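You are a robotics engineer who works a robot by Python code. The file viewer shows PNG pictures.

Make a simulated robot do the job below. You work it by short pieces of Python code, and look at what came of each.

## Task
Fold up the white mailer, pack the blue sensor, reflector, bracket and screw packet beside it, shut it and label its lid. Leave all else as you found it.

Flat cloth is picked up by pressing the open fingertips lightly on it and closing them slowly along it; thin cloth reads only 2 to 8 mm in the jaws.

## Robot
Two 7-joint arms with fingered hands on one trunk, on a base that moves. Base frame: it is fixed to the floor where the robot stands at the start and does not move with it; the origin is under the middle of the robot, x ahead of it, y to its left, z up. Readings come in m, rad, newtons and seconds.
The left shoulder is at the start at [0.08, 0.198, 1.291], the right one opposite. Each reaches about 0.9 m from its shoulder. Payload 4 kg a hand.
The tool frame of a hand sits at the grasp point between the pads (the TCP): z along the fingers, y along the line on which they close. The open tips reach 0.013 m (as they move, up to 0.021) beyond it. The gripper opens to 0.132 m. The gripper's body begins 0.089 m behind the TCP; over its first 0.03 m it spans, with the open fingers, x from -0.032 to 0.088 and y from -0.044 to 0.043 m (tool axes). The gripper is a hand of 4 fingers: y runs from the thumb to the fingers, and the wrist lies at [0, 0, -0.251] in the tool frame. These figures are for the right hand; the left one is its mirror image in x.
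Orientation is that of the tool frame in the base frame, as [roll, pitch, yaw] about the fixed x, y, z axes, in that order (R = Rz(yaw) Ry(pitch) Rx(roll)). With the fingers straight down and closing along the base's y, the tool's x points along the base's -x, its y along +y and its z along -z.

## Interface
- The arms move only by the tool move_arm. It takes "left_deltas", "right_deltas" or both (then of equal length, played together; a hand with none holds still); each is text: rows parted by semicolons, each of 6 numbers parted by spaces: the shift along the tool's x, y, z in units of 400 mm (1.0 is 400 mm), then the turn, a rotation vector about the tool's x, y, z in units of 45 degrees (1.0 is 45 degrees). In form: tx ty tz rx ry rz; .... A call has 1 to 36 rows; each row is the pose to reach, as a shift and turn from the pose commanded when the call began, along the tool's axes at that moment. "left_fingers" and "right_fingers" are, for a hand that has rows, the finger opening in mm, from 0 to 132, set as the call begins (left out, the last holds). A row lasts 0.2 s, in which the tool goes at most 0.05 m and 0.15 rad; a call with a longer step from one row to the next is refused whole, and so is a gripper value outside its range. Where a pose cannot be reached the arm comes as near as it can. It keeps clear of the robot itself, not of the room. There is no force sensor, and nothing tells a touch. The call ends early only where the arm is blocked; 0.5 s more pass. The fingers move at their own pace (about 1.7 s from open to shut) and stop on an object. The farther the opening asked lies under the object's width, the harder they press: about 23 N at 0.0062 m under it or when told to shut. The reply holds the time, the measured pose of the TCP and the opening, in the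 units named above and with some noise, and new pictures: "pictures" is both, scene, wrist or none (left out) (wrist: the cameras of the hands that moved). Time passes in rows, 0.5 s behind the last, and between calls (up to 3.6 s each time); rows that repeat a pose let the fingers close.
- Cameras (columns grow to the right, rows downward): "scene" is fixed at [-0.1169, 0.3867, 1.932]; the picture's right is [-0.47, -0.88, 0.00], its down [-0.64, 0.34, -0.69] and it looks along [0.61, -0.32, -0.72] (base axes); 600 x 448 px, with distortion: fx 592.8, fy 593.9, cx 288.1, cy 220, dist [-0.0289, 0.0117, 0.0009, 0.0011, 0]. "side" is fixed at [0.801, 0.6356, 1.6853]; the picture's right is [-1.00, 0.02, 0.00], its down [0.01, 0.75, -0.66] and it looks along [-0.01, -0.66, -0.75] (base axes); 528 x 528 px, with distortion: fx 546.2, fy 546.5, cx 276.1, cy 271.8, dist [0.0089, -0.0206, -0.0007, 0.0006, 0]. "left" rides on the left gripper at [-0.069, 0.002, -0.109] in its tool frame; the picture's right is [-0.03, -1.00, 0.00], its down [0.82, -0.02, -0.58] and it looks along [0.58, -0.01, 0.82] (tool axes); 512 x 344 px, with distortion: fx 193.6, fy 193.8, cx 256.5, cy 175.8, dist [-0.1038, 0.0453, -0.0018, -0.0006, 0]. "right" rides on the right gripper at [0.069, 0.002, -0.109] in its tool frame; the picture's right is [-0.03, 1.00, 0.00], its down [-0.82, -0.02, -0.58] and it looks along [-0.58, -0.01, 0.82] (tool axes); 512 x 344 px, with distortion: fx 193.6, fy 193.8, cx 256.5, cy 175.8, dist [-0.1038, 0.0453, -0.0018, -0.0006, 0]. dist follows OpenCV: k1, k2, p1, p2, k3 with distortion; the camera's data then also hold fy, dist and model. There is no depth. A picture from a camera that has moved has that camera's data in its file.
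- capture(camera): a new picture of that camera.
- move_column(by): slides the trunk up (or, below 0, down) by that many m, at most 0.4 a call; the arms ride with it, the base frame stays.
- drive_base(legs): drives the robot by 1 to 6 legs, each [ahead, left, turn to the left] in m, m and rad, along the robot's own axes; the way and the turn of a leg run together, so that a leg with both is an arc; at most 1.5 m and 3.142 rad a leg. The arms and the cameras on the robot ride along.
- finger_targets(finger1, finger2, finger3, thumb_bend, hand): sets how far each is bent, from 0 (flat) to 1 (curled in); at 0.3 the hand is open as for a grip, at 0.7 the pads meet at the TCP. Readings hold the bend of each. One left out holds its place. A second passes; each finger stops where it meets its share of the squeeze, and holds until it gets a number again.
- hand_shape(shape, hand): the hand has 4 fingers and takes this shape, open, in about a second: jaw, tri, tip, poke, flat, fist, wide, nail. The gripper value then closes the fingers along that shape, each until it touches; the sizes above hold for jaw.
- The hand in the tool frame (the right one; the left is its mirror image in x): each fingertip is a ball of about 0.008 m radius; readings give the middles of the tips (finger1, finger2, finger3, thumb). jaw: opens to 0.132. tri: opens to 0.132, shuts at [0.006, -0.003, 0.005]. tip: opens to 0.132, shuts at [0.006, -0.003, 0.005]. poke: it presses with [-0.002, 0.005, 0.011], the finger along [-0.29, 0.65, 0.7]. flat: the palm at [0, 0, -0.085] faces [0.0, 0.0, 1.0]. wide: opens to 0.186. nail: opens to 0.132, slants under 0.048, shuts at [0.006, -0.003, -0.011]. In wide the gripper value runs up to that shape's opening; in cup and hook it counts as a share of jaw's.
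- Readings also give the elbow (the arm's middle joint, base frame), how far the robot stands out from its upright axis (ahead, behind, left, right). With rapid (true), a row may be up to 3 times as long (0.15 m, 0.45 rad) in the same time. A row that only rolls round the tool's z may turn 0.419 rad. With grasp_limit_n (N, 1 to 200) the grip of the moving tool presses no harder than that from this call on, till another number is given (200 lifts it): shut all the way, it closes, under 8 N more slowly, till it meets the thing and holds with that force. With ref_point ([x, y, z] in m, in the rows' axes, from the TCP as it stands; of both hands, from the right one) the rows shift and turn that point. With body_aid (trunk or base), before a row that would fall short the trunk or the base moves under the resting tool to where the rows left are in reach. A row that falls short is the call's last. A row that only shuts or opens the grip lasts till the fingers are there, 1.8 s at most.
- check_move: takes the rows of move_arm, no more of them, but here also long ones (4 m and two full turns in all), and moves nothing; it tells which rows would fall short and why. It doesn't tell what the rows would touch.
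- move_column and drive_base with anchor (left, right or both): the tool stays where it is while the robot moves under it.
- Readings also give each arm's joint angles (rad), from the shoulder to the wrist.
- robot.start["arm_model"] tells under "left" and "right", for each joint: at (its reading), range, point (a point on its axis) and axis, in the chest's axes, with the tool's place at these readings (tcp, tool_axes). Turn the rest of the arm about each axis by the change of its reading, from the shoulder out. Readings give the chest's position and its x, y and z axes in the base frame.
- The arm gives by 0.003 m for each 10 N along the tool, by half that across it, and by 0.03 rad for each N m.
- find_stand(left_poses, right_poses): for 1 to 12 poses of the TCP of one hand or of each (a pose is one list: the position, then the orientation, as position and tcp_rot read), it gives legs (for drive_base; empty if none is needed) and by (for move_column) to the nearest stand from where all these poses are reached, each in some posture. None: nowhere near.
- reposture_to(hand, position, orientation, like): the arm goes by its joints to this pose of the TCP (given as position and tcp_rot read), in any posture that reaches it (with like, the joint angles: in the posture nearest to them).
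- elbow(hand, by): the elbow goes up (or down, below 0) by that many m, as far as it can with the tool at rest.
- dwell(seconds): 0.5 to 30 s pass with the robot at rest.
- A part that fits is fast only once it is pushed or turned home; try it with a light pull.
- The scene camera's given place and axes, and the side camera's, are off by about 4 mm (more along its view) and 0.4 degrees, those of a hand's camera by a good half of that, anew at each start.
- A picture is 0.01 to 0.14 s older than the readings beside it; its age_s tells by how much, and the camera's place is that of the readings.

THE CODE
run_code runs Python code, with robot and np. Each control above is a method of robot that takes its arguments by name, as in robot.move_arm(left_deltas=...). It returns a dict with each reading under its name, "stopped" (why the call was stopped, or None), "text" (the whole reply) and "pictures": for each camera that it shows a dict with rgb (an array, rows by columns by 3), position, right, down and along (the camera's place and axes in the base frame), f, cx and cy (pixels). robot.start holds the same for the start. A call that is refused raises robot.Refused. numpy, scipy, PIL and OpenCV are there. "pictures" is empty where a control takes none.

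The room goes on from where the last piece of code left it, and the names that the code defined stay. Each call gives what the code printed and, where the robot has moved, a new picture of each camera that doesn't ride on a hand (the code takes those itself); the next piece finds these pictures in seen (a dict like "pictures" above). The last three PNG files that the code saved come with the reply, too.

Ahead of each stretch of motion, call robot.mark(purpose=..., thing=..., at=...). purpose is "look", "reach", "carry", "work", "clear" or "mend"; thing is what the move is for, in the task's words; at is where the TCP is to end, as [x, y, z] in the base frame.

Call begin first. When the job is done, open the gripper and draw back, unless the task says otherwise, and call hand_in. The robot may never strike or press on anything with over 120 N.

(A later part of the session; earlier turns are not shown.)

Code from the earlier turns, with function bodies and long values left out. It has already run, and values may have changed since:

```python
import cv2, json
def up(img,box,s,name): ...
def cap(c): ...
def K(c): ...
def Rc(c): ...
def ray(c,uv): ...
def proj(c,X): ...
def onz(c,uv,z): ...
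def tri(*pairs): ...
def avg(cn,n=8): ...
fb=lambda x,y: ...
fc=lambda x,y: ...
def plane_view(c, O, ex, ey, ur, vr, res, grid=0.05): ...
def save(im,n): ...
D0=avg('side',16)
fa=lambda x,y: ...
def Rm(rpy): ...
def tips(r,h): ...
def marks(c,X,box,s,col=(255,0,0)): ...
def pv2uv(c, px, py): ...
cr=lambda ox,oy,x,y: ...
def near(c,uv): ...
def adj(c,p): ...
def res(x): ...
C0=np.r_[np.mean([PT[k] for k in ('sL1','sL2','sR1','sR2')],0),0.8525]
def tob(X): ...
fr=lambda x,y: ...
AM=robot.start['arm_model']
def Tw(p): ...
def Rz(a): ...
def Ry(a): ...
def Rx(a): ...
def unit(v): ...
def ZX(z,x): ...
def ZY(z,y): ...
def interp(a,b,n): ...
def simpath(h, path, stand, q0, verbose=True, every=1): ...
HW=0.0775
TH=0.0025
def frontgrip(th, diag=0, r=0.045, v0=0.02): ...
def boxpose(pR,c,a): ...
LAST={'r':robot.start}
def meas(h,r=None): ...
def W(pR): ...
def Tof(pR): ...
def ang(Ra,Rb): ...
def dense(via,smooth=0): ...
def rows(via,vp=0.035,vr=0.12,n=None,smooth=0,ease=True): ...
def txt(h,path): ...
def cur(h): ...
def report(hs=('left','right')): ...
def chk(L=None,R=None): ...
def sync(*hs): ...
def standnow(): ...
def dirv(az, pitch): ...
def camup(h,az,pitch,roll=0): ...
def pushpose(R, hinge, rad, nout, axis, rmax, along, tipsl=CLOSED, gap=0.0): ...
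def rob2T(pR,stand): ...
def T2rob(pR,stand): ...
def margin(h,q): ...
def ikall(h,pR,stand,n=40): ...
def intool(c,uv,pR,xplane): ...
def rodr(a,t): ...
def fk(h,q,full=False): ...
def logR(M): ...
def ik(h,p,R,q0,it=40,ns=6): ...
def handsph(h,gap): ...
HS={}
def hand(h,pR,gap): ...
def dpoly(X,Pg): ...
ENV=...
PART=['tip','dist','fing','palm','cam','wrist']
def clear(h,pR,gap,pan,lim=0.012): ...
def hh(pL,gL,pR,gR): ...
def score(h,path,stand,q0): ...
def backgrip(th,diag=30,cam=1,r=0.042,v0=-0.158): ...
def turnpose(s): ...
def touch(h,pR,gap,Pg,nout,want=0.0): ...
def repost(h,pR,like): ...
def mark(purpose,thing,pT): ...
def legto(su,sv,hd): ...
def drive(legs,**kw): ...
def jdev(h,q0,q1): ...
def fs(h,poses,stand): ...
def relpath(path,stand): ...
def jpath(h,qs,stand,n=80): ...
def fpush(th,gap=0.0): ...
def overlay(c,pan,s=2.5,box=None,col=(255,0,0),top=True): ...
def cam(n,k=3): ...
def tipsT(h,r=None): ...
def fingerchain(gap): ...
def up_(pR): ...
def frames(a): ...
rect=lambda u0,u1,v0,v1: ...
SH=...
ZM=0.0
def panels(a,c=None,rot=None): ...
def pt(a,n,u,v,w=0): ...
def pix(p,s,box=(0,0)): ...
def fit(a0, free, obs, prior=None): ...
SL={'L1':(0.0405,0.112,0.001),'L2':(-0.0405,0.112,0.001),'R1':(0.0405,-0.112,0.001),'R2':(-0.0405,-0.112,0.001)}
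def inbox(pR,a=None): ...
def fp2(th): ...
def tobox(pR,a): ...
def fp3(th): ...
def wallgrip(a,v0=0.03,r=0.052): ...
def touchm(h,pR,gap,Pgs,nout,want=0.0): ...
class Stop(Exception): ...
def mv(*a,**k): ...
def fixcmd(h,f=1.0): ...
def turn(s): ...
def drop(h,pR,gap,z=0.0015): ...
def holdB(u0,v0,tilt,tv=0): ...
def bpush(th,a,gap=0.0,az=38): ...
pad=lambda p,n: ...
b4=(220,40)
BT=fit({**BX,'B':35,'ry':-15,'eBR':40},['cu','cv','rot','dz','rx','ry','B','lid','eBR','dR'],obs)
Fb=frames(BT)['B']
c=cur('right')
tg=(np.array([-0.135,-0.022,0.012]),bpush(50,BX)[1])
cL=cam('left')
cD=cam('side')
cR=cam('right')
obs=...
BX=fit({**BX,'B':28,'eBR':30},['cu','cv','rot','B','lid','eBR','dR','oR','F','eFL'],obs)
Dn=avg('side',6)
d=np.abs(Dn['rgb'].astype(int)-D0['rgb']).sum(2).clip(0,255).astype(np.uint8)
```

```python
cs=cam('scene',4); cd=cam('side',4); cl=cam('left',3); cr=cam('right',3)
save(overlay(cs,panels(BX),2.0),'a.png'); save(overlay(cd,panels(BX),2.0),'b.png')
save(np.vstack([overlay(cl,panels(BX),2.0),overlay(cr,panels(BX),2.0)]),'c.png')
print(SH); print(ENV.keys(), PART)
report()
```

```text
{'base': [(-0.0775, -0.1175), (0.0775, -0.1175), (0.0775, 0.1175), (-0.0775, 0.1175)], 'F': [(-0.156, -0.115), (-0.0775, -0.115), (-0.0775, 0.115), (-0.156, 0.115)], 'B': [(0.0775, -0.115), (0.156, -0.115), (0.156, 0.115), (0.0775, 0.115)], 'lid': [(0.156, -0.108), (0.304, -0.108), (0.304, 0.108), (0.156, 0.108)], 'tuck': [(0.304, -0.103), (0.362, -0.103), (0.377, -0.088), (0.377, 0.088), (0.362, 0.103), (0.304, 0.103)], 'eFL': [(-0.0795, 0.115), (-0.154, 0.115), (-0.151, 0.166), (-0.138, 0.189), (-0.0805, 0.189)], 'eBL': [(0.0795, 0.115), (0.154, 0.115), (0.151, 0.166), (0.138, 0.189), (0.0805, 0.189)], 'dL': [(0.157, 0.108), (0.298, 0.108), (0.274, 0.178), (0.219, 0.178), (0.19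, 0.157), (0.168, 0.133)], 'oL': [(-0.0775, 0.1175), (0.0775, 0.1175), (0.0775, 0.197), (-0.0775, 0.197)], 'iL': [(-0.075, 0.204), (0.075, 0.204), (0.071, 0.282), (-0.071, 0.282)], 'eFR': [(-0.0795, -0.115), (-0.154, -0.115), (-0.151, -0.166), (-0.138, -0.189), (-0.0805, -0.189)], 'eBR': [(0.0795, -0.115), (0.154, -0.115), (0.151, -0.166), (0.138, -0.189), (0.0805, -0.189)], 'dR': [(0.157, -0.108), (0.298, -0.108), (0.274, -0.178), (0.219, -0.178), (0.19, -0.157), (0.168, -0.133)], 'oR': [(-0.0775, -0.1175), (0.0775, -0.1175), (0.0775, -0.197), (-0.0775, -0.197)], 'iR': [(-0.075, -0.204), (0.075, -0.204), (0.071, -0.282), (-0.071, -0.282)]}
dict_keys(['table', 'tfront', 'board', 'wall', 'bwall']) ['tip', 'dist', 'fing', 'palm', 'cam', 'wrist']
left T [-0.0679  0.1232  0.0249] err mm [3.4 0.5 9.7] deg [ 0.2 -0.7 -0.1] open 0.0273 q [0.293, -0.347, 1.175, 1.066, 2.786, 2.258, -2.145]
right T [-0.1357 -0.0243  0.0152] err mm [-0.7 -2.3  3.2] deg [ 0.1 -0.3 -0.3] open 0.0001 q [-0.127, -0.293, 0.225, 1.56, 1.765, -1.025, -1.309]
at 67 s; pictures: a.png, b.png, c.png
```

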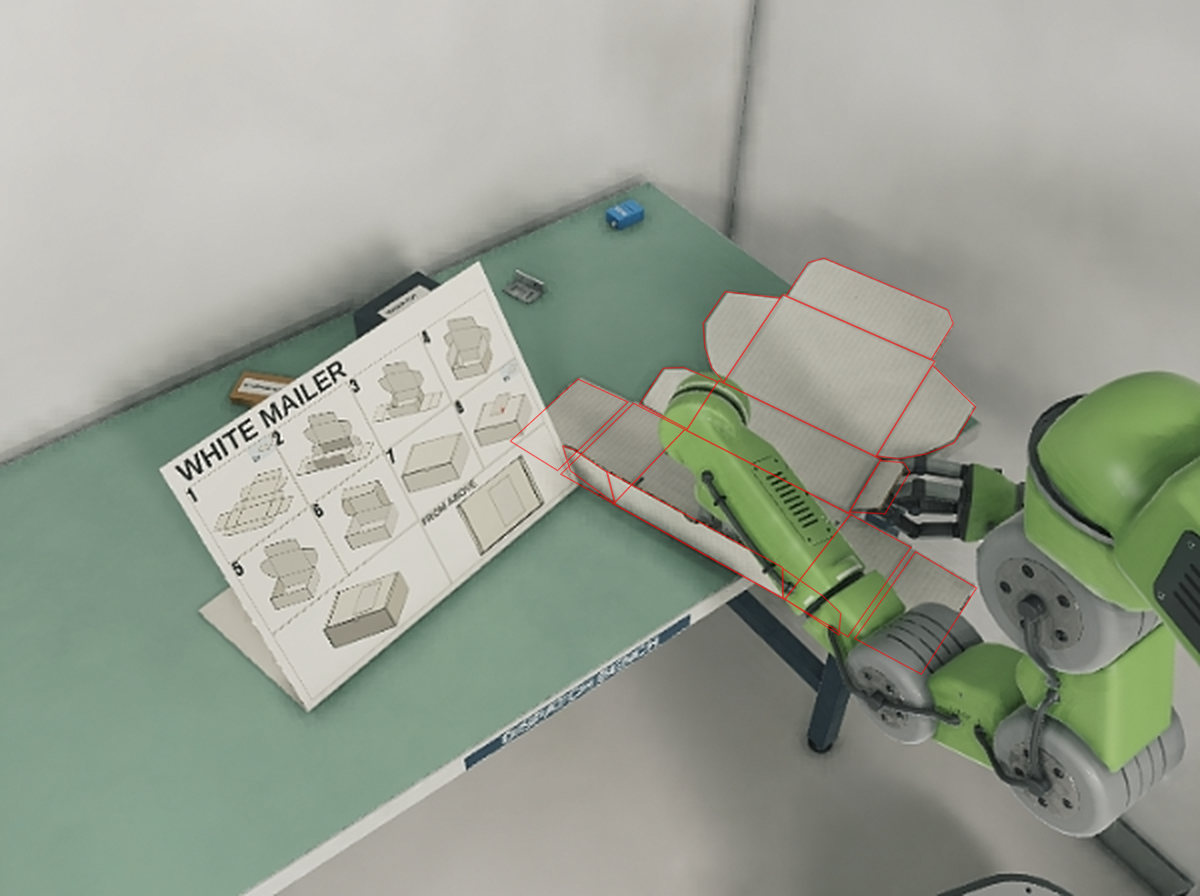

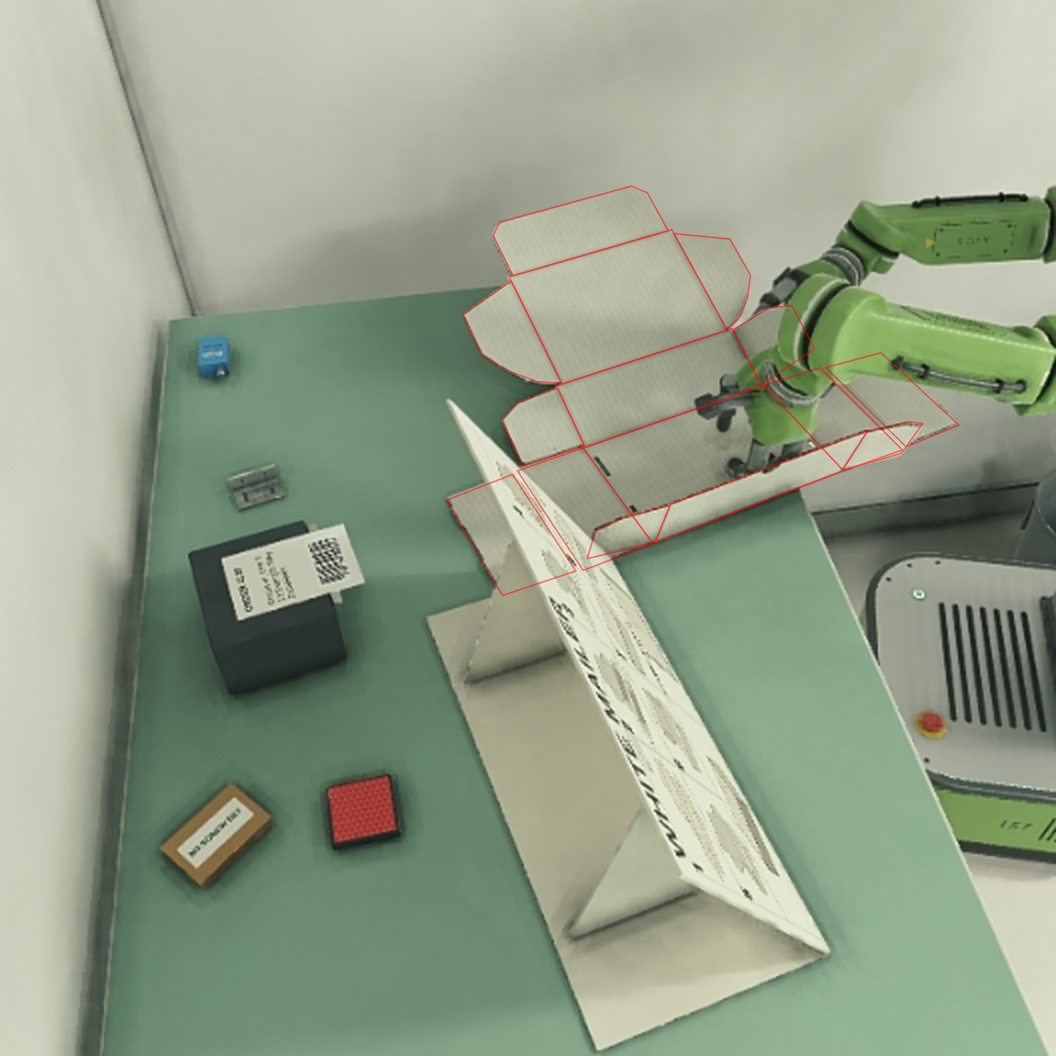

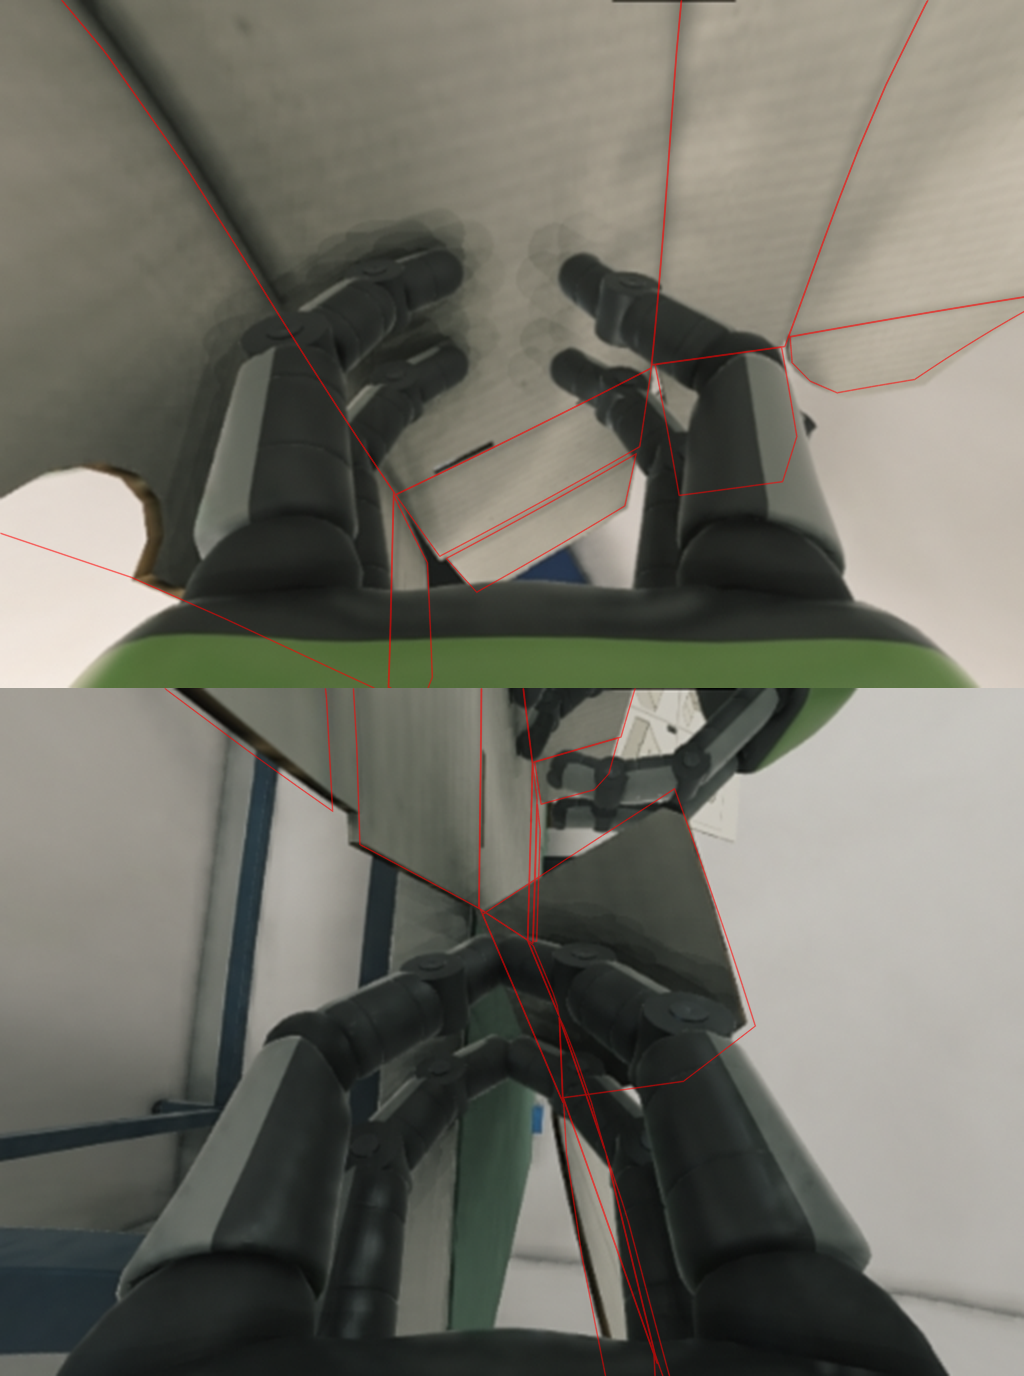

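```python
for g in (0,0.026,0.06,0.1,0.132): print(g,np.round(fingerchain(g),4).tolist())
print(AM['right']['range'],AM['left']['range']); print(ZM,TH,standnow())
print({k:np.round(v,3).tolist() for k,v in ENV.items()})
print(LAST['r']['text'])
```

```text
0 [[0.028, -0.097], [0.037, -0.047], [0.0212, -0.0138], [0.008, 0.005]]
0.026 [[0.028, -0.097], [0.0415, -0.0484], [0.0318, -0.0153], [0.021, 0.005]]
0.06 [[0.028, -0.097], [0.0475, -0.0502], [0.0454, -0.0168], [0.038, 0.005]]
0.1 [[0.028, -0.097], [0.0544, -0.0523], [0.0613, -0.0178], [0.058, 0.005]]
0.132 [[0.028, -0.097], [0.06, -0.054], [0.074, -0.018], [0.074, 0.005]]
[[-1.8675, 1.8675], [-1.15192, 2.16421], [-0.45379, 1.65806], [0.03491, 2.56563], [-2.86234, 2.86234], [-2.86234, 2.86234], [-3.00197, 3.00197]] [[-1.8675, 1.8675], [-1.15192, 2.16421], [-0.45379, 1.65806], [0.03491, 2.56563], [-2.86234, 2.86234], [-2.86234, 2.86234], [-3.00197, 3.00197]]
0.0 0.0025 (np.float64(-0.6116000400435292), np.float64(0.09658758442980285), np.float64(-20.32669554291906), np.float64(1.286))
{'table': [[-0.122, -0.229, -0.002], [0.551, -0.255, -0.002], [0.6, 1.0, -0.002], [-0.074, 1.0, -0.002]], 'tfront': [[-0.122, -0.229, -0.002], [-0.074, 1.0, -0.002], [-0.074, 1.0, -0.04], [-0.122, -0.229, -0.04]], 'board': [[0.039, 0.655, 0.003], [0.106, 0.237, 0.005], [0.256, 0.264, 0.263], [0.188, 0.681, 0.261]], 'wall': [[-1.0, -0.412, -1.0], [0.62, -0.475, -1.0], [0.62, -0.475, 1.0], [-1.0, -0.412, 1.0]], 'bwall': [[0.57, -0.475, -1.0], [0.62, 1.0, -1.0], [0.62, 1.0, 1.0], [0.57, -0.475, 1.0]]}
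clock: 67.4
left_position: [0.579, -0.2124, 0.8774]
left_tcp_rot: [-2.691, 0.013, -2.896]
left_opening: 0.0273
left_shape: jaw
left_bend: [0.6, 0.6, 0.62, 0.62]
left_fingertips: [[-0.0183, 0.0246, 0.0059], [0.0172, 0.0241, 0.0054], [0.0174, -0.0211, 0.0045], [-0.0184, -0.0207, 0.0054]]
left_joint angles: [0.293, -0.347, 1.175, 1.066, 2.786, 2.258, -2.145]
left_elbow: [0.2498, -0.142, 1.0418]
right_position: [0.5396, -0.3699, 0.8677]
right_tcp_rot: [1.682, 0.001, 2.415]
right_opening: 0.0001
right_shape: jaw
right_bend: [0.72, 0.72, 0.71, 0.7]
right_fingertips: [[0.0184, 0.0018, 0.004], [-0.0186, 0.0041, 0.004], [-0.0183, -0.0053, 0.0057], [0.0176, -0.0073, 0.0048]]
right_joint angles: [-0.127, -0.293, 0.225, 1.56, 1.765, -1.025, -1.309]
right_elbow: [0.0718, -0.545, 0.9553]
right joints allow a turn about the tool's z of: [4.712, -1.745]
trunk travel left (down, up): [-0.696, 0.144]
robot x, y, heading: [0.0484, -0.3404, -0.169]
stands out: [0.567, 0.275, 0.365, 0.275]
chest position: [0.0496, -0.339, 1.286]
chest axes: [[0.9863, -0.1652, 0.0001], [0.1652, 0.9863, 0.0002], [-0.0001, -0.0002, 1.0]]
at 67 s; pictures: none, as the robot has not moved
```

```python
_fc0=fingerchain
def fingerchain(gap):
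    if gap<=0.132: return _fc0(gap)
    ch=_fc0(0.132); b=ch[0]; L=np.linalg.norm(ch[3]-b); a0=np.arctan2(*(ch[3]-b)); a=np.arcsin((gap/2+0.008-b[0])/L)-a0
    M=np.array([[np.cos(a),np.sin(a)],[-np.sin(a),np.cos(a)]]); return [b+M@(c-b) for c in ch]
HS.clear()
print(np.round(fingerchain(0.186),4).tolist())
def wf(B):
    b=np.radians(B); return np.array([HW,-0.115,0.]),np.array([np.cos(b),0,np.sin(b)]),np.array([-np.sin(b),0,np.cos(b)]),np.array([0,-1.,0])
def tipof(gap,sx,sy): c=fingerchain(gap)[3]; return np.array([sx*0.018,sy*c[0],c[1]])
def scoop(B,psi,pitch,roll,gap,r,t,a=None):
    # box frame: hand azimuth 90+psi, leading back fingertip (camera side) at (r,t) under wall
    O,er,en,et=wf(B); R=camup('right',90+psi,pitch,roll)
    p=O+er*r+et*t-en*(0.008+TH/2)-R@tipof(gap,1,1); return inbox((p,R),a)
def earmin(h,pR,gap,a,name,e0,e1=179,step=2):
    X,r,k=hand(h,pR,gap)
    for e in np.arange(e0,e1,step):
        d=(dpoly(X,panels({**a,name:e})[name])-r-TH/2).min()
        if d>-0.0005: return e,d
    return None,None
ST=standnow(); qR=np.array(LAST['r']['right_joint angles']); qL=np.array(LAST['r']['left_joint angles']); pL=Tof(meas('left'))
tab=[(21,18,3,68,0.062,0.02),(21,18,3,68,0.062,-0.012),(30,18,3,60,0.061,-0.016),(45,22,3,45,0.06,-0.02),(60,35,5,28,0.058,-0.024),(72,55,8,14,0.057,-0.027),(84,75,10,0,0.057,-0.028)]
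path=[]
for B,psi,pit,rol,r,t in tab:
    pR=scoop(B,psi,pit,rol,0.132,r,t); a={**BX,'B':B,'eBR':38}; path.append(pR)
    print(B,np.round(pR[0],3),clear('right',pR,0.132,panels(a),0.015),hh(pL,0.026,pR,0.132))
simpath('right',path,ST,np.array([-0.2,-0.3,0.25,1.6,1.8,-0.9,1.4]))
for B in (84,90):
  for e in (90,120,140,160,175): print(B,e,clear('left',pL,0.026,{k:v for k,v in panels({**BX,'B':B,'eBR':e}).items() if k in('eBR','B','lid','tuck','dL','dR')},0.03))
```

```text
[[0.028, -0.097], [0.0709, -0.0648], [0.0945, -0.0343], [0.101, -0.0122]]
21 [-0.154 -0.01   0.076] ['B/tip 13', 'eBR/tip 10', 'table/tip 13', 'tfront/tip 13'] fing-tip 106
21 [-0.123 -0.002  0.076] ['B/tip -0', 'lid/dist 8', 'eBR/dist 1', 'dR/fing 7', 'table/tip -4', 'tfront/tip -4'] fing-tip 81
30 [-0.125  0.009  0.078] ['B/tip -0', 'lid/dist 8', 'eBR/dist 1', 'dR/fing 7', 'table/tip -1', 'tfront/tip -1'] fing-tip 71
45 [-0.134  0.025  0.076] ['B/tip -0', 'lid/dist 9', 'eBR/dist 3', 'dR/fing 7', 'table/tip 5', 'tfront/tip 6'] fing-tip 70
60 [-0.151  0.033  0.065] ['B/tip -0', 'lid/dist 12', 'eBR/fing 9', 'dR/fing 12', 'table/tip 8', 'tfront/dist 9'] fing-tip 90
72 [-0.165  0.021  0.052] ['B/tip -0', 'lid/tip 14', 'dR/cam 8', 'table/tip 11', 'tfront/fing 14'] fing-tip 85
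84 [-0.168  0.002  0.039] ['B/tip -0', 'lid/tip 14', 'table/tip 15'] fing-tip 74
0 [-0.154 -0.01   0.076] e0.0000 [-0.23 -0.47  0.33  1.75  1.65 -0.81  1.52] elb [-0.67 -0.11  0.11] wr [-0.37 -0.15  0.09]
1 [-0.123 -0.002  0.076] e0.0000 [-0.27 -0.39  0.36  1.65  1.62 -0.76  1.53] elb [-0.64 -0.11  0.11] wr [-0.34 -0.14  0.09]
2 [-0.125  0.009  0.078] e0.0000 [-0.32 -0.4   0.36  1.67  1.59 -0.71  1.4 ] elb [-0.64 -0.11  0.11] wr [-0.34 -0.13  0.09]
3 [-0.134  0.025  0.076] e0.0000 [-0.32 -0.39  0.33  1.68  1.63 -0.78  1.14] elb [-0.64 -0.11  0.11] wr [-0.34 -0.12  0.09]
4 [-0.151  0.033  0.065] e0.0000 [-0.21 -0.3   0.31  1.61  1.76 -1.19  0.94] elb [-0.62 -0.11  0.11] wr [-0.31 -0.16  0.09]
5 [-0.165  0.021  0.052] e0.0000 [-0.09 -0.07  0.3   1.38  1.99 -1.79  0.86] elb [-0.55 -0.13  0.11] wr [-0.25 -0.21  0.09]
6 [-0.168  0.002  0.039] e0.0000 [-0.07  0.25  0.24  1.    2.22 -2.32  0.73] elb [-0.46 -0.16  0.14] wr [-0.17 -0.25  0.08]
84 90 ['table/tip 6', 'tfront/tip 17']
84 120 ['eBR/fing 15', 'table/tip 6', 'tfront/tip 17']
84 140 ['eBR/tip 17', 'table/tip 6', 'tfront/tip 17']
84 160 ['table/tip 6', 'tfront/tip 17']
84 175 ['table/tip 6', 'tfront/tip 17']
90 90 ['table/tip 6', 'tfront/tip 17']
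90 120 ['eBR/fing 12', 'table/tip 6', 'tfront/tip 17']
90 140 ['eBR/fing 13', 'table/tip 6', 'tfront/tip 17']
90 160 ['table/tip 6', 'tfront/tip 17']
90 175 ['table/tip 6', 'tfront/tip 17']
at 67 s; pictures: none, as the robot has not moved
```

```python
a0={**BX,'B':20,'eBR':38}
p0=cur('right'); bvx=Rz(BX['rot'])@[0,1,0]
pS=scoop(20,19,3,66,0.132,0.062,0.078)
via=[p0,(p0[0]-0.028*dirv(30,0)+[0,0,-0.002],camup('right',37,6,-72)),(p0[0]-0.062*dirv(22,0)+[0,0,0.008],camup('right',35,5,-25)),(pS[0]+[0,0,-0.025],camup('right',34,4,30)),pS]
P1=rows(via,vp=0.02,vr=0.135,smooth=8)
for i,pR in enumerate(P1): print(i,np.round(pR[0],3),clear('right',pR,0.0,panels(a0),0.015))
print(clear('right',pS,0.186,panels(a0),0.04),clear('right',pS,0.132,panels(a0),0.04))
simpath('right',P1,ST,qR,every=4); print(chk(R=P1)[:600])
```

```text
0 [-0.14  -0.025  0.012] ['B/tip 4', 'eBR/fing -3', 'oR/tip 10', 'table/tip 5', 'tfront/tip 5']
1 [-0.15  -0.031  0.011] ['eBR/tip 4', 'oR/tip 13']
2 [-0.159 -0.036  0.011] ['eBR/tip 9']
3 [-0.165 -0.038  0.012] ['eBR/tip 10']
4 [-0.171 -0.039  0.013] ['eBR/tip 12']
5 [-0.176 -0.041  0.015] ['eBR/tip 13']
6 [-0.182 -0.042  0.017] ['eBR/tip 14']
7 [-0.187 -0.044  0.018] []
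8 [-0.192 -0.044  0.02 ] []
9 [-0.195 -0.042  0.024] []
10 [-0.198 -0.039  0.028] ['eBR/tip 15']
11 [-0.201 -0.036  0.032] ['eBR/tip 14']
12 [-0.203 -0.033  0.035] ['eBR/tip 14']
13 [-0.206 -0.03   0.039] ['eBR/tip 14']
14 [-0.209 -0.027  0.043] ['eBR/tip 15']
15 [-0.211 -0.025  0.047] []
16 [-0.212 -0.024  0.052] []
17 [-0.212 -0.024  0.058] []
18 [-0.212 -0.024  0.063] []
19 [-0.212 -0.024  0.068] []
20 [-0.212 -0.024  0.071] []
21 [-0.212 -0.024  0.073] []
[] ['oR/tip 22', 'iR/tip 24']
0 [-0.14  -0.025  0.012] e0.0000 [-0.13 -0.31  0.26  1.53  1.78 -1.03 -1.25] elb [-0.63 -0.11  0.1 ] wr [-0.34 -0.18  0.04]
4 [-0.171 -0.039  0.013] e0.0000 [-0.06 -0.45  0.36  1.53  1.84 -1.09 -0.77] elb [-0.66 -0.1   0.11] wr [-0.37 -0.19  0.04]
8 [-0.192 -0.044  0.02 ] e0.0000 [-0.02 -0.55  0.41  1.57  1.86 -1.1  -0.25] elb [-0.68 -0.09  0.12] wr [-0.4  -0.19  0.04]
12 [-0.203 -0.033  0.035] e0.0000 [-0.06 -0.62  0.44  1.64  1.85 -1.05  0.29] elb [-0.7  -0.09  0.13] wr [-0.41 -0.18  0.05]
16 [-0.212 -0.024  0.052] e0.0000 [-0.1  -0.67  0.44  1.72  1.82 -0.99  0.84] elb [-0.71 -0.09  0.13] wr [-0.42 -0.16  0.07]
20 [-0.212 -0.024  0.071] e0.0000 [-0.11 -0.69  0.44  1.78  1.79 -0.97  1.37] elb [-0.72 -0.09  0.13] wr [-0.42 -0.16  0.08]
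21 [-0.212 -0.024  0.073] e0.0000 [-0.11 -0.68  0.43  1.79  1.79 -0.97  1.42] elb [-0.72 -0.09  0.13] wr [-0.42 -0.16  0.09]
every row is in reach
right fingertips at the last pose, as now bent (base frame): [[0.48, -0.394, 0.931], [0.458, -0.371, 0.915], [0.456, -0.367, 0.923], [0.479, -0.39, 0.939]]
at 67 s; pictures: scene, side
```

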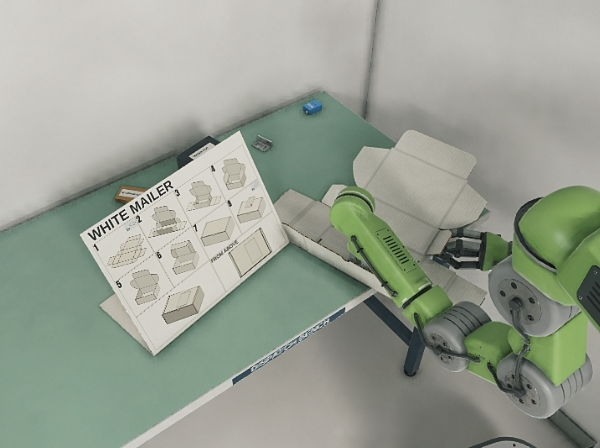

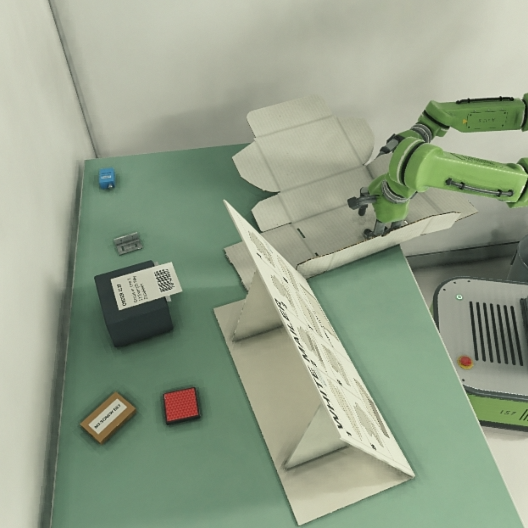

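```python
pS=scoop(20,16,3,66,0.132,0.062,0.074)
via=[p0,(p0[0]-0.026*dirv(27,0)+[0,0,-0.002],camup('right',36,6,-70)),(p0[0]-0.058*dirv(20,0)+[0,0,0.008],camup('right',32,5,-25)),(pS[0]+[0,0,-0.025],camup('right',30.5,4,30)),pS]
P1=rows(via,vp=0.02,vr=0.135,smooth=8)
print([clear('right',pR,0.0,panels(a0),0.008) for pR in P1[1:]])
print(robot.start['right_elbow'],robot.start['left_elbow'])
mark('reach','back wall of the white mailer',pS[0])
mv(R=P1)
r=robot.hand_shape(shape='wide',hand='right'); LAST['r']=r
print(r['right_opening'],r['right_fingertips'],r['right_bend'],r['right_elbow']); report()
cr=cam('right',3); save(overlay(cr,panels(a0),2.5),'c.png')
```

```text
[['eBR/tip 1'], ['eBR/tip 6'], [], [], [], [], [], [], [], [], [], [], [], [], [], [], [], [], [], [], []]
[0.1546, -0.278, 1.0982] [0.1582, 0.1811, 1.0945]
TEXT ["right joints allow a turn about the tool's z of: [1.92, -4.363]"]
rows 22 clock 72.2
right T [-0.2057 -0.0214  0.0731] err mm [0.6 0.  0.1] deg [ 0.3 -0.  -0.1] open 0.0001 q [-0.166, -0.806, 0.621, 1.677, 1.805, -0.834, 1.311]
0.1542 [[0.0177, 0.0953, -0.0066], [-0.0183, 0.0979, -0.0089], [-0.0176, -0.0958, -0.0067], [0.0184, -0.0969, -0.0082]] [0.09, 0.06, 0.08, 0.31] [-0.0208, -0.5474, 0.9991]
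left T [-0.0698  0.1229  0.0225] err mm [1.5 0.2 7.3] deg [ 0.3 -0.3  0. ] open 0.0265 q [0.295, -0.349, 1.171, 1.065, 2.787, 2.26, -2.145]
right T [-0.2058 -0.0215  0.0731] err mm [ 0.5 -0.   0.1] deg [ 0.2 -0.1  0.1] open 0.1542 q [-0.166, -0.806, 0.62, 1.677, 1.805, -0.834, 1.309]
at 73 s; pictures: scene, side, c.png
```

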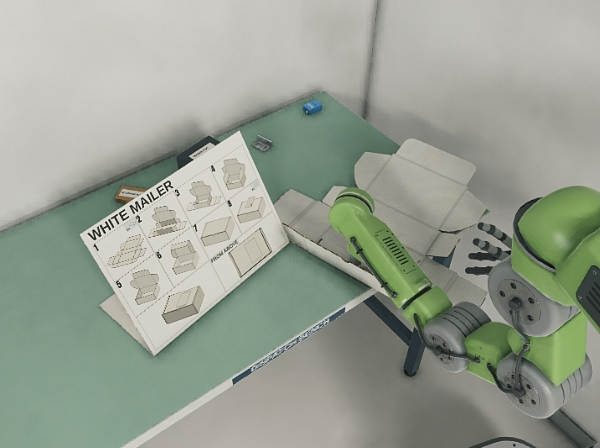

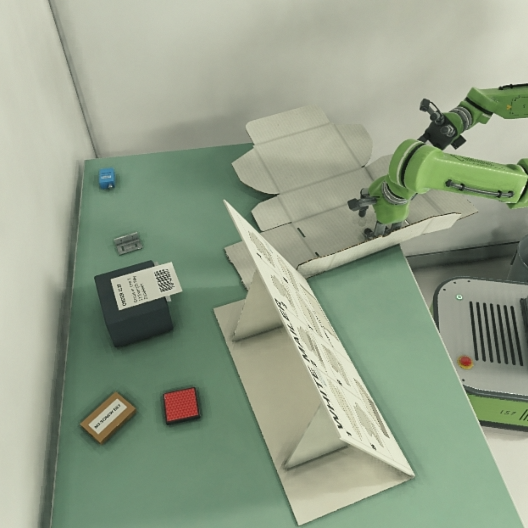

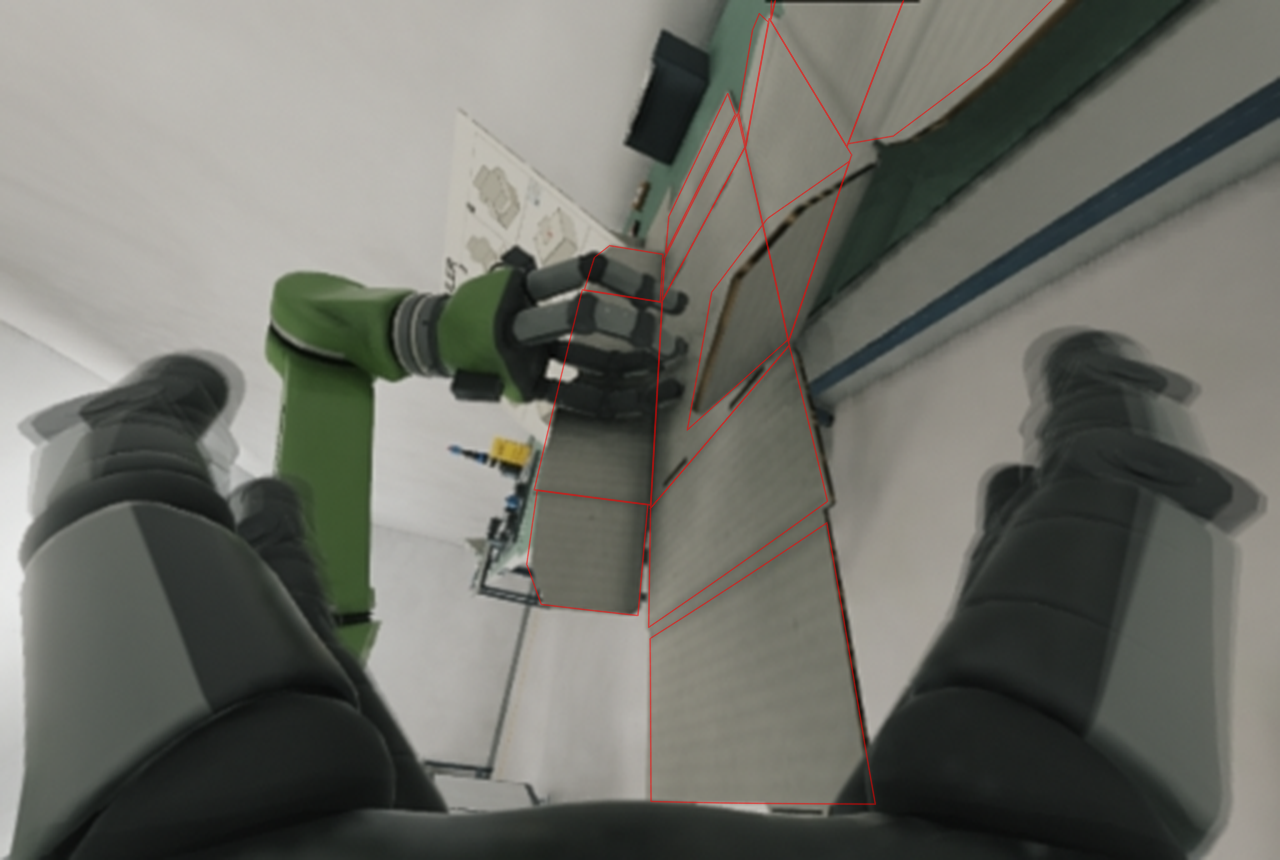

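```python
cr=cam('right',5); cs=cam('scene',4)
up(cr['rgb'],(230,10,400,200),6,'a.png'); save(overlay(cs,panels({**a0,'B':11}),4,(310,110,560,330)),'b.png'); save(overlay(cr,panels({**a0,'B':11}),2.5),'c.png')
```

```text
at 73 s; pictures: a.png, b.png, c.png
```

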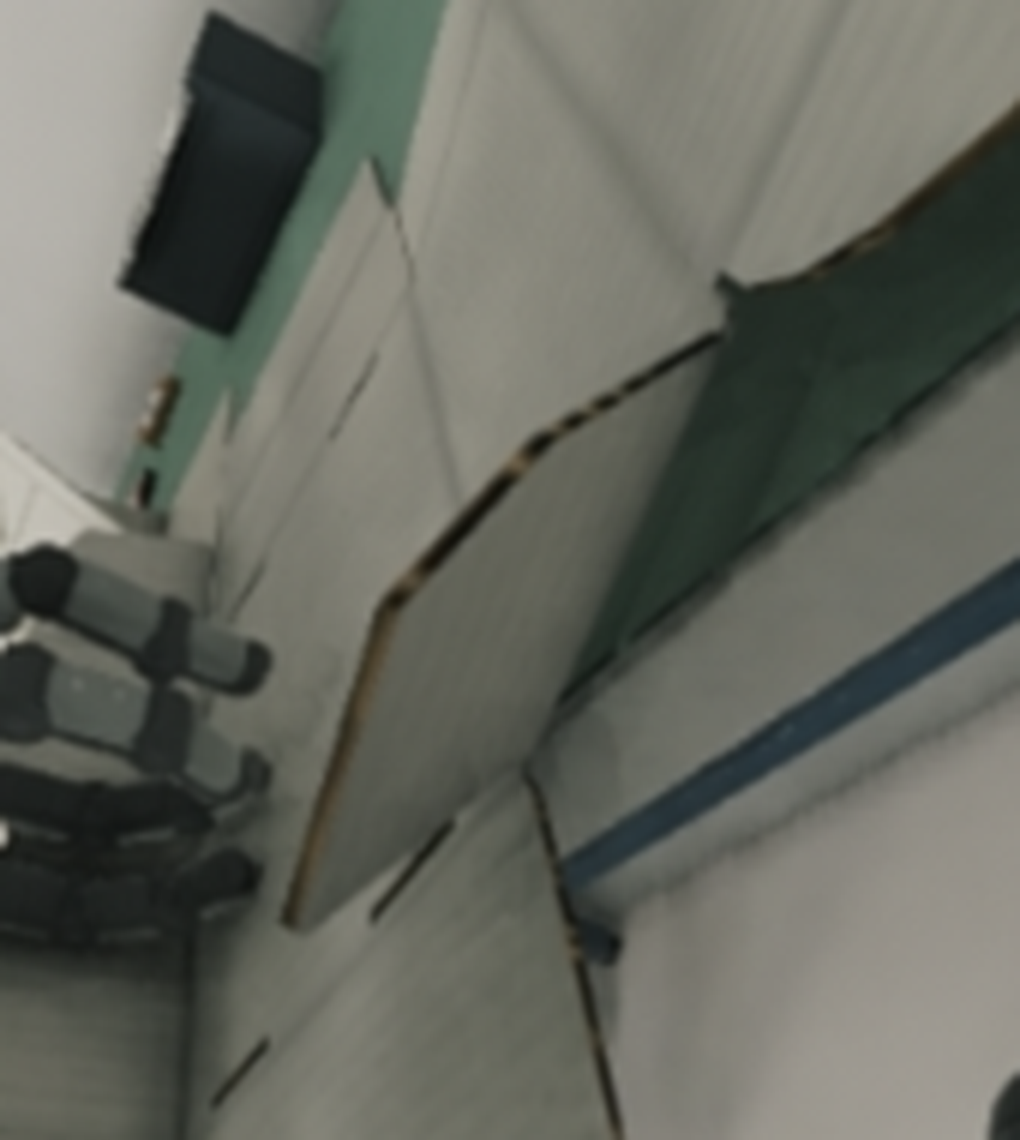

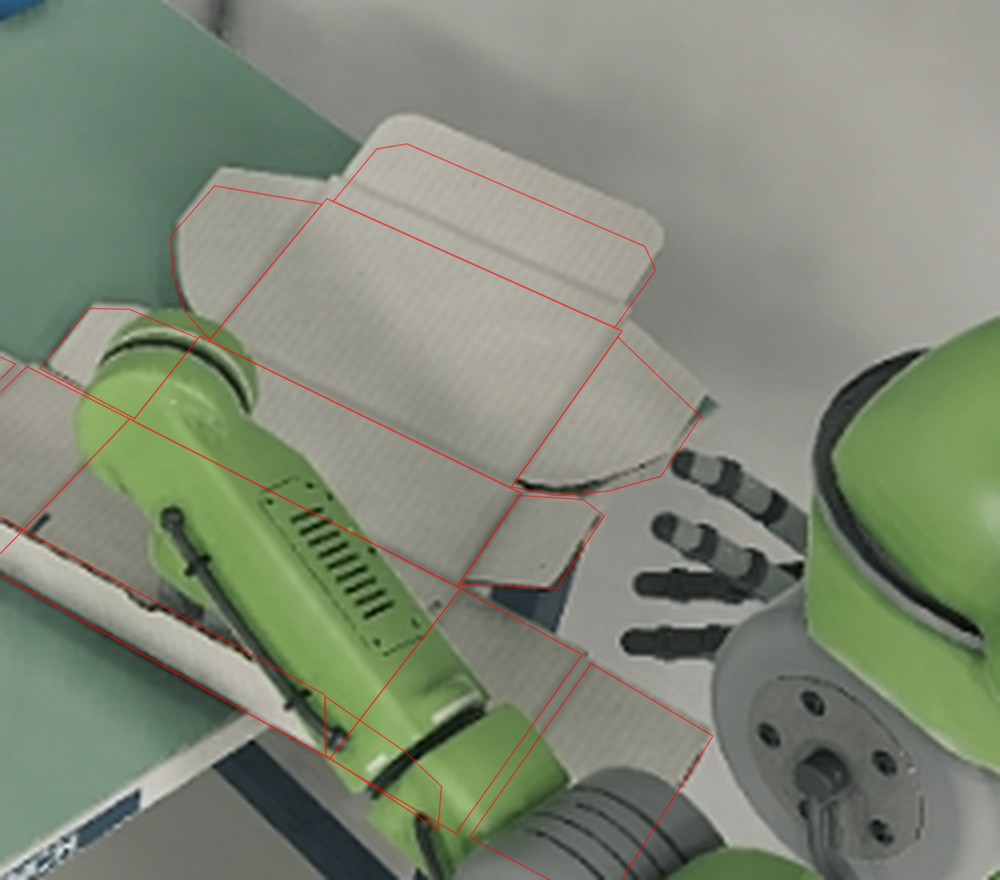

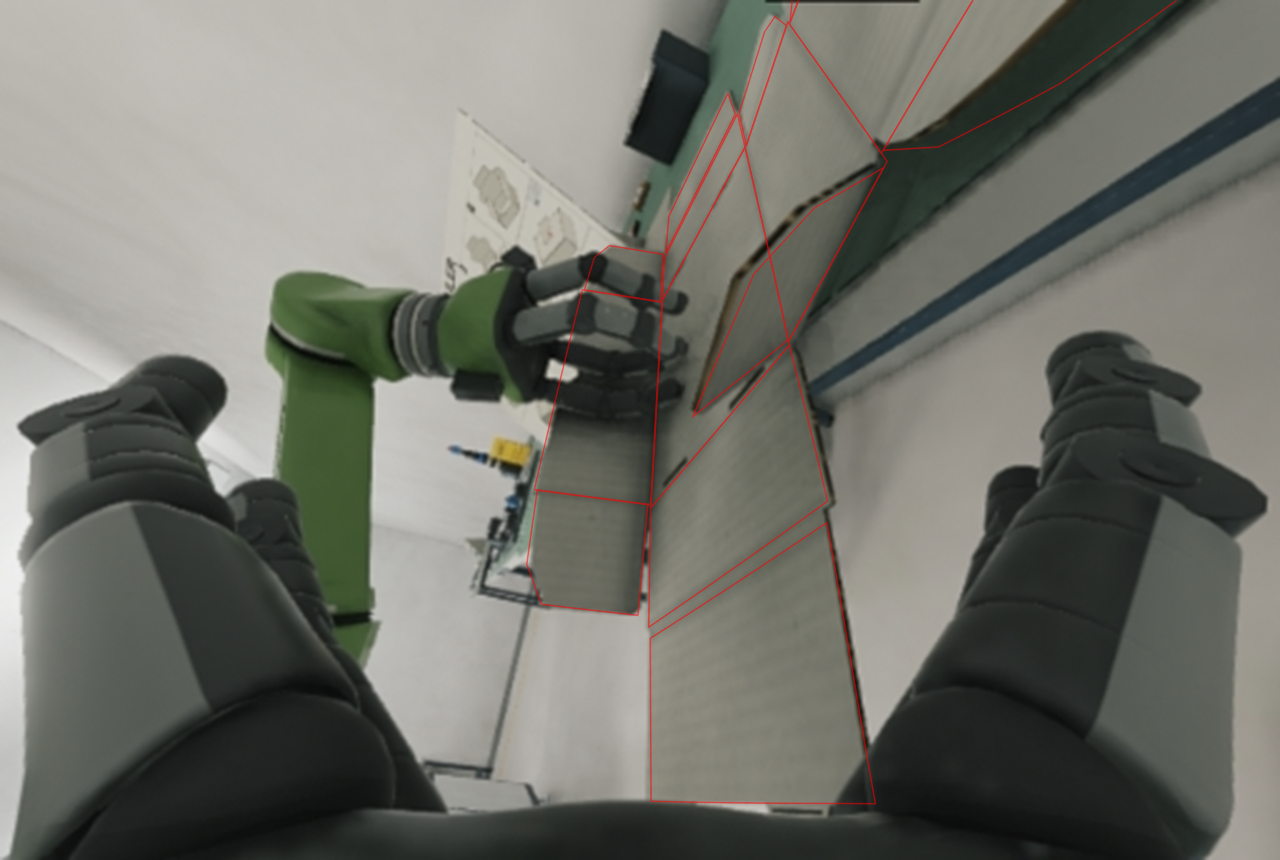

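```python
b0=(230,10); b1=(310,110)
obs=[(cr,pix((722,335),6,b0),'eBR',(0.154,-0.115)),(cr,pix((532,445),6,b0),'eBR',(0.151,-0.166)),(cr,pix((385,603),6,b0),'eBR',(0.138,-0.189)),(cr,pix((292,920),6,b0),'eBR',(0.0805,-0.189)),
(cr,pix((530,768),6,b0),'base',(0.0775,-0.1175)),(cr,pix((722,272),6,b0),'lid',(0.156,-0.108)),(cr,pix((1015,108),6,b0),'dR',(0.168,-0.133),(0.19,-0.157)),
(cs,pix((335,180),4,b1),'lid',(0.304,0.108)),(cs,pix((630,312),4,b1),'lid',(0.304,-0.108)),(cs,pix((708,393),4,b1),'dR',(0.274,-0.178)),(cs,pix((220,168),4,b1),'dL',(0.274,0.178)),
(cr,pix((830,503),2.5),'oR',(0.0775,-0.197)),(cr,pix((650,503),2.5),'base',(-0.0775,-0.1175))]
a1=fit({**BX,'B':13,'eBR':40},['cu','cv','rot','B','eBR','lid','dR','dL','oR'],obs)
for q in [(562,703),(800,498),(1015,312)]: print(np.round(tob(onz(cr,pix(q,6,b0),C0[2]-0.0025)),4))
save(overlay(cr,panels(a1),2.5),'c.png')
```

```text
{'cu': (-0.0309, 0.0012), 'cv': (0.118, 0.0008), 'rot': (-76.2242, 0.2856), 'B': (14.1868, 0.6605), 'eBR': (38.8145, 0.7779), 'lid': (-1.275, 1.5214), 'dR': (1.4086, 2.322), 'dL': (0.152, 3.7182), 'oR': (-2.8173, 1.4605)} rms 0.62 max 2.46
[-0.1192  0.0053 -0.0025]
[-0.12   -0.0481 -0.0025]
[-0.1204 -0.0797 -0.0025]
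at 73 s; pictures: c.png
```

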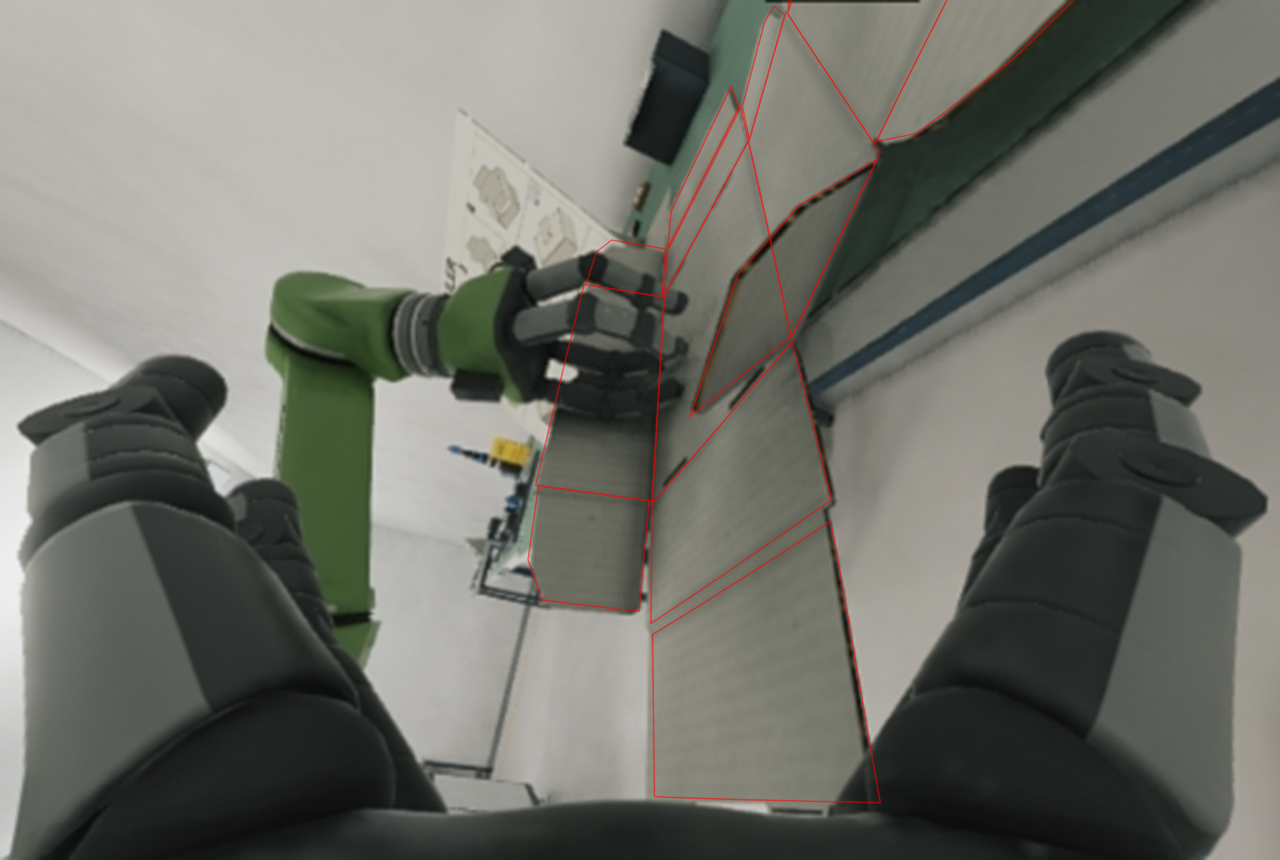

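```python
BX.update(B=14,eBR=39,lid=-1,dR=1,cu=-0.0320,cv=0.1195,rot=-75.9)
pA=scoop(20.5,16,3,68,0.132,0.061,0.024)
print(clear('right',pA,0.132,panels(BX),0.02))
P2=rows([cur('right'),(0.5*(pA[0]+cur('right')[0])+[0,0,0.003],pA[1]),pA],vp=0.012,smooth=4)
for pR,g in zip(P2,[0.175,0.16,0.145,0.132,0.132,0.132,0.132,0.132]): print(np.round(pR[0],3),clear('right',pR,g,panels(BX),0.015))
mark('reach','back wall of the white mailer',pA[0])
r=mv(R=P2,rf=132)
print(r['right_shape'],r['right_fingertips'],r['right_bend'])
cr=cam('right',3); save(overlay(cr,panels(BX),2.5),'c.png')
```

```text
['B/tip 15', 'eBR/tip 7', 'dR/tip 20', 'oR/tip 19', 'table/tip 16', 'tfront/tip 16']
[-0.201 -0.02   0.074] []
[-0.19  -0.018  0.075] []
[-0.178 -0.015  0.076] []
[-0.167 -0.013  0.076] ['eBR/tip 13']
[-0.16  -0.011  0.075] ['eBR/tip 9']
[-0.157 -0.011  0.075] ['B/tip 15', 'eBR/tip 7']
TEXT ["right joints allow a turn about the tool's z of: [2.094, -4.538]"]
rows 6 clock 74.9
right T [-0.1558 -0.011   0.0754] err mm [ 1.2 -0.5  0.7] deg [-0.1 -0.2  0.1] open 0.1314 q [-0.255, -0.677, 0.656, 1.559, 1.717, -0.723, 1.382]
wide [[0.0178, 0.0736, 0.0048], [-0.0175, 0.0745, 0.0049], [-0.0188, -0.0743, 0.0059], [0.0189, -0.0738, 0.0057]] [0.3, 0.3, 0.3, 0.3]
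at 75 s; pictures: scene, side, c.png
```

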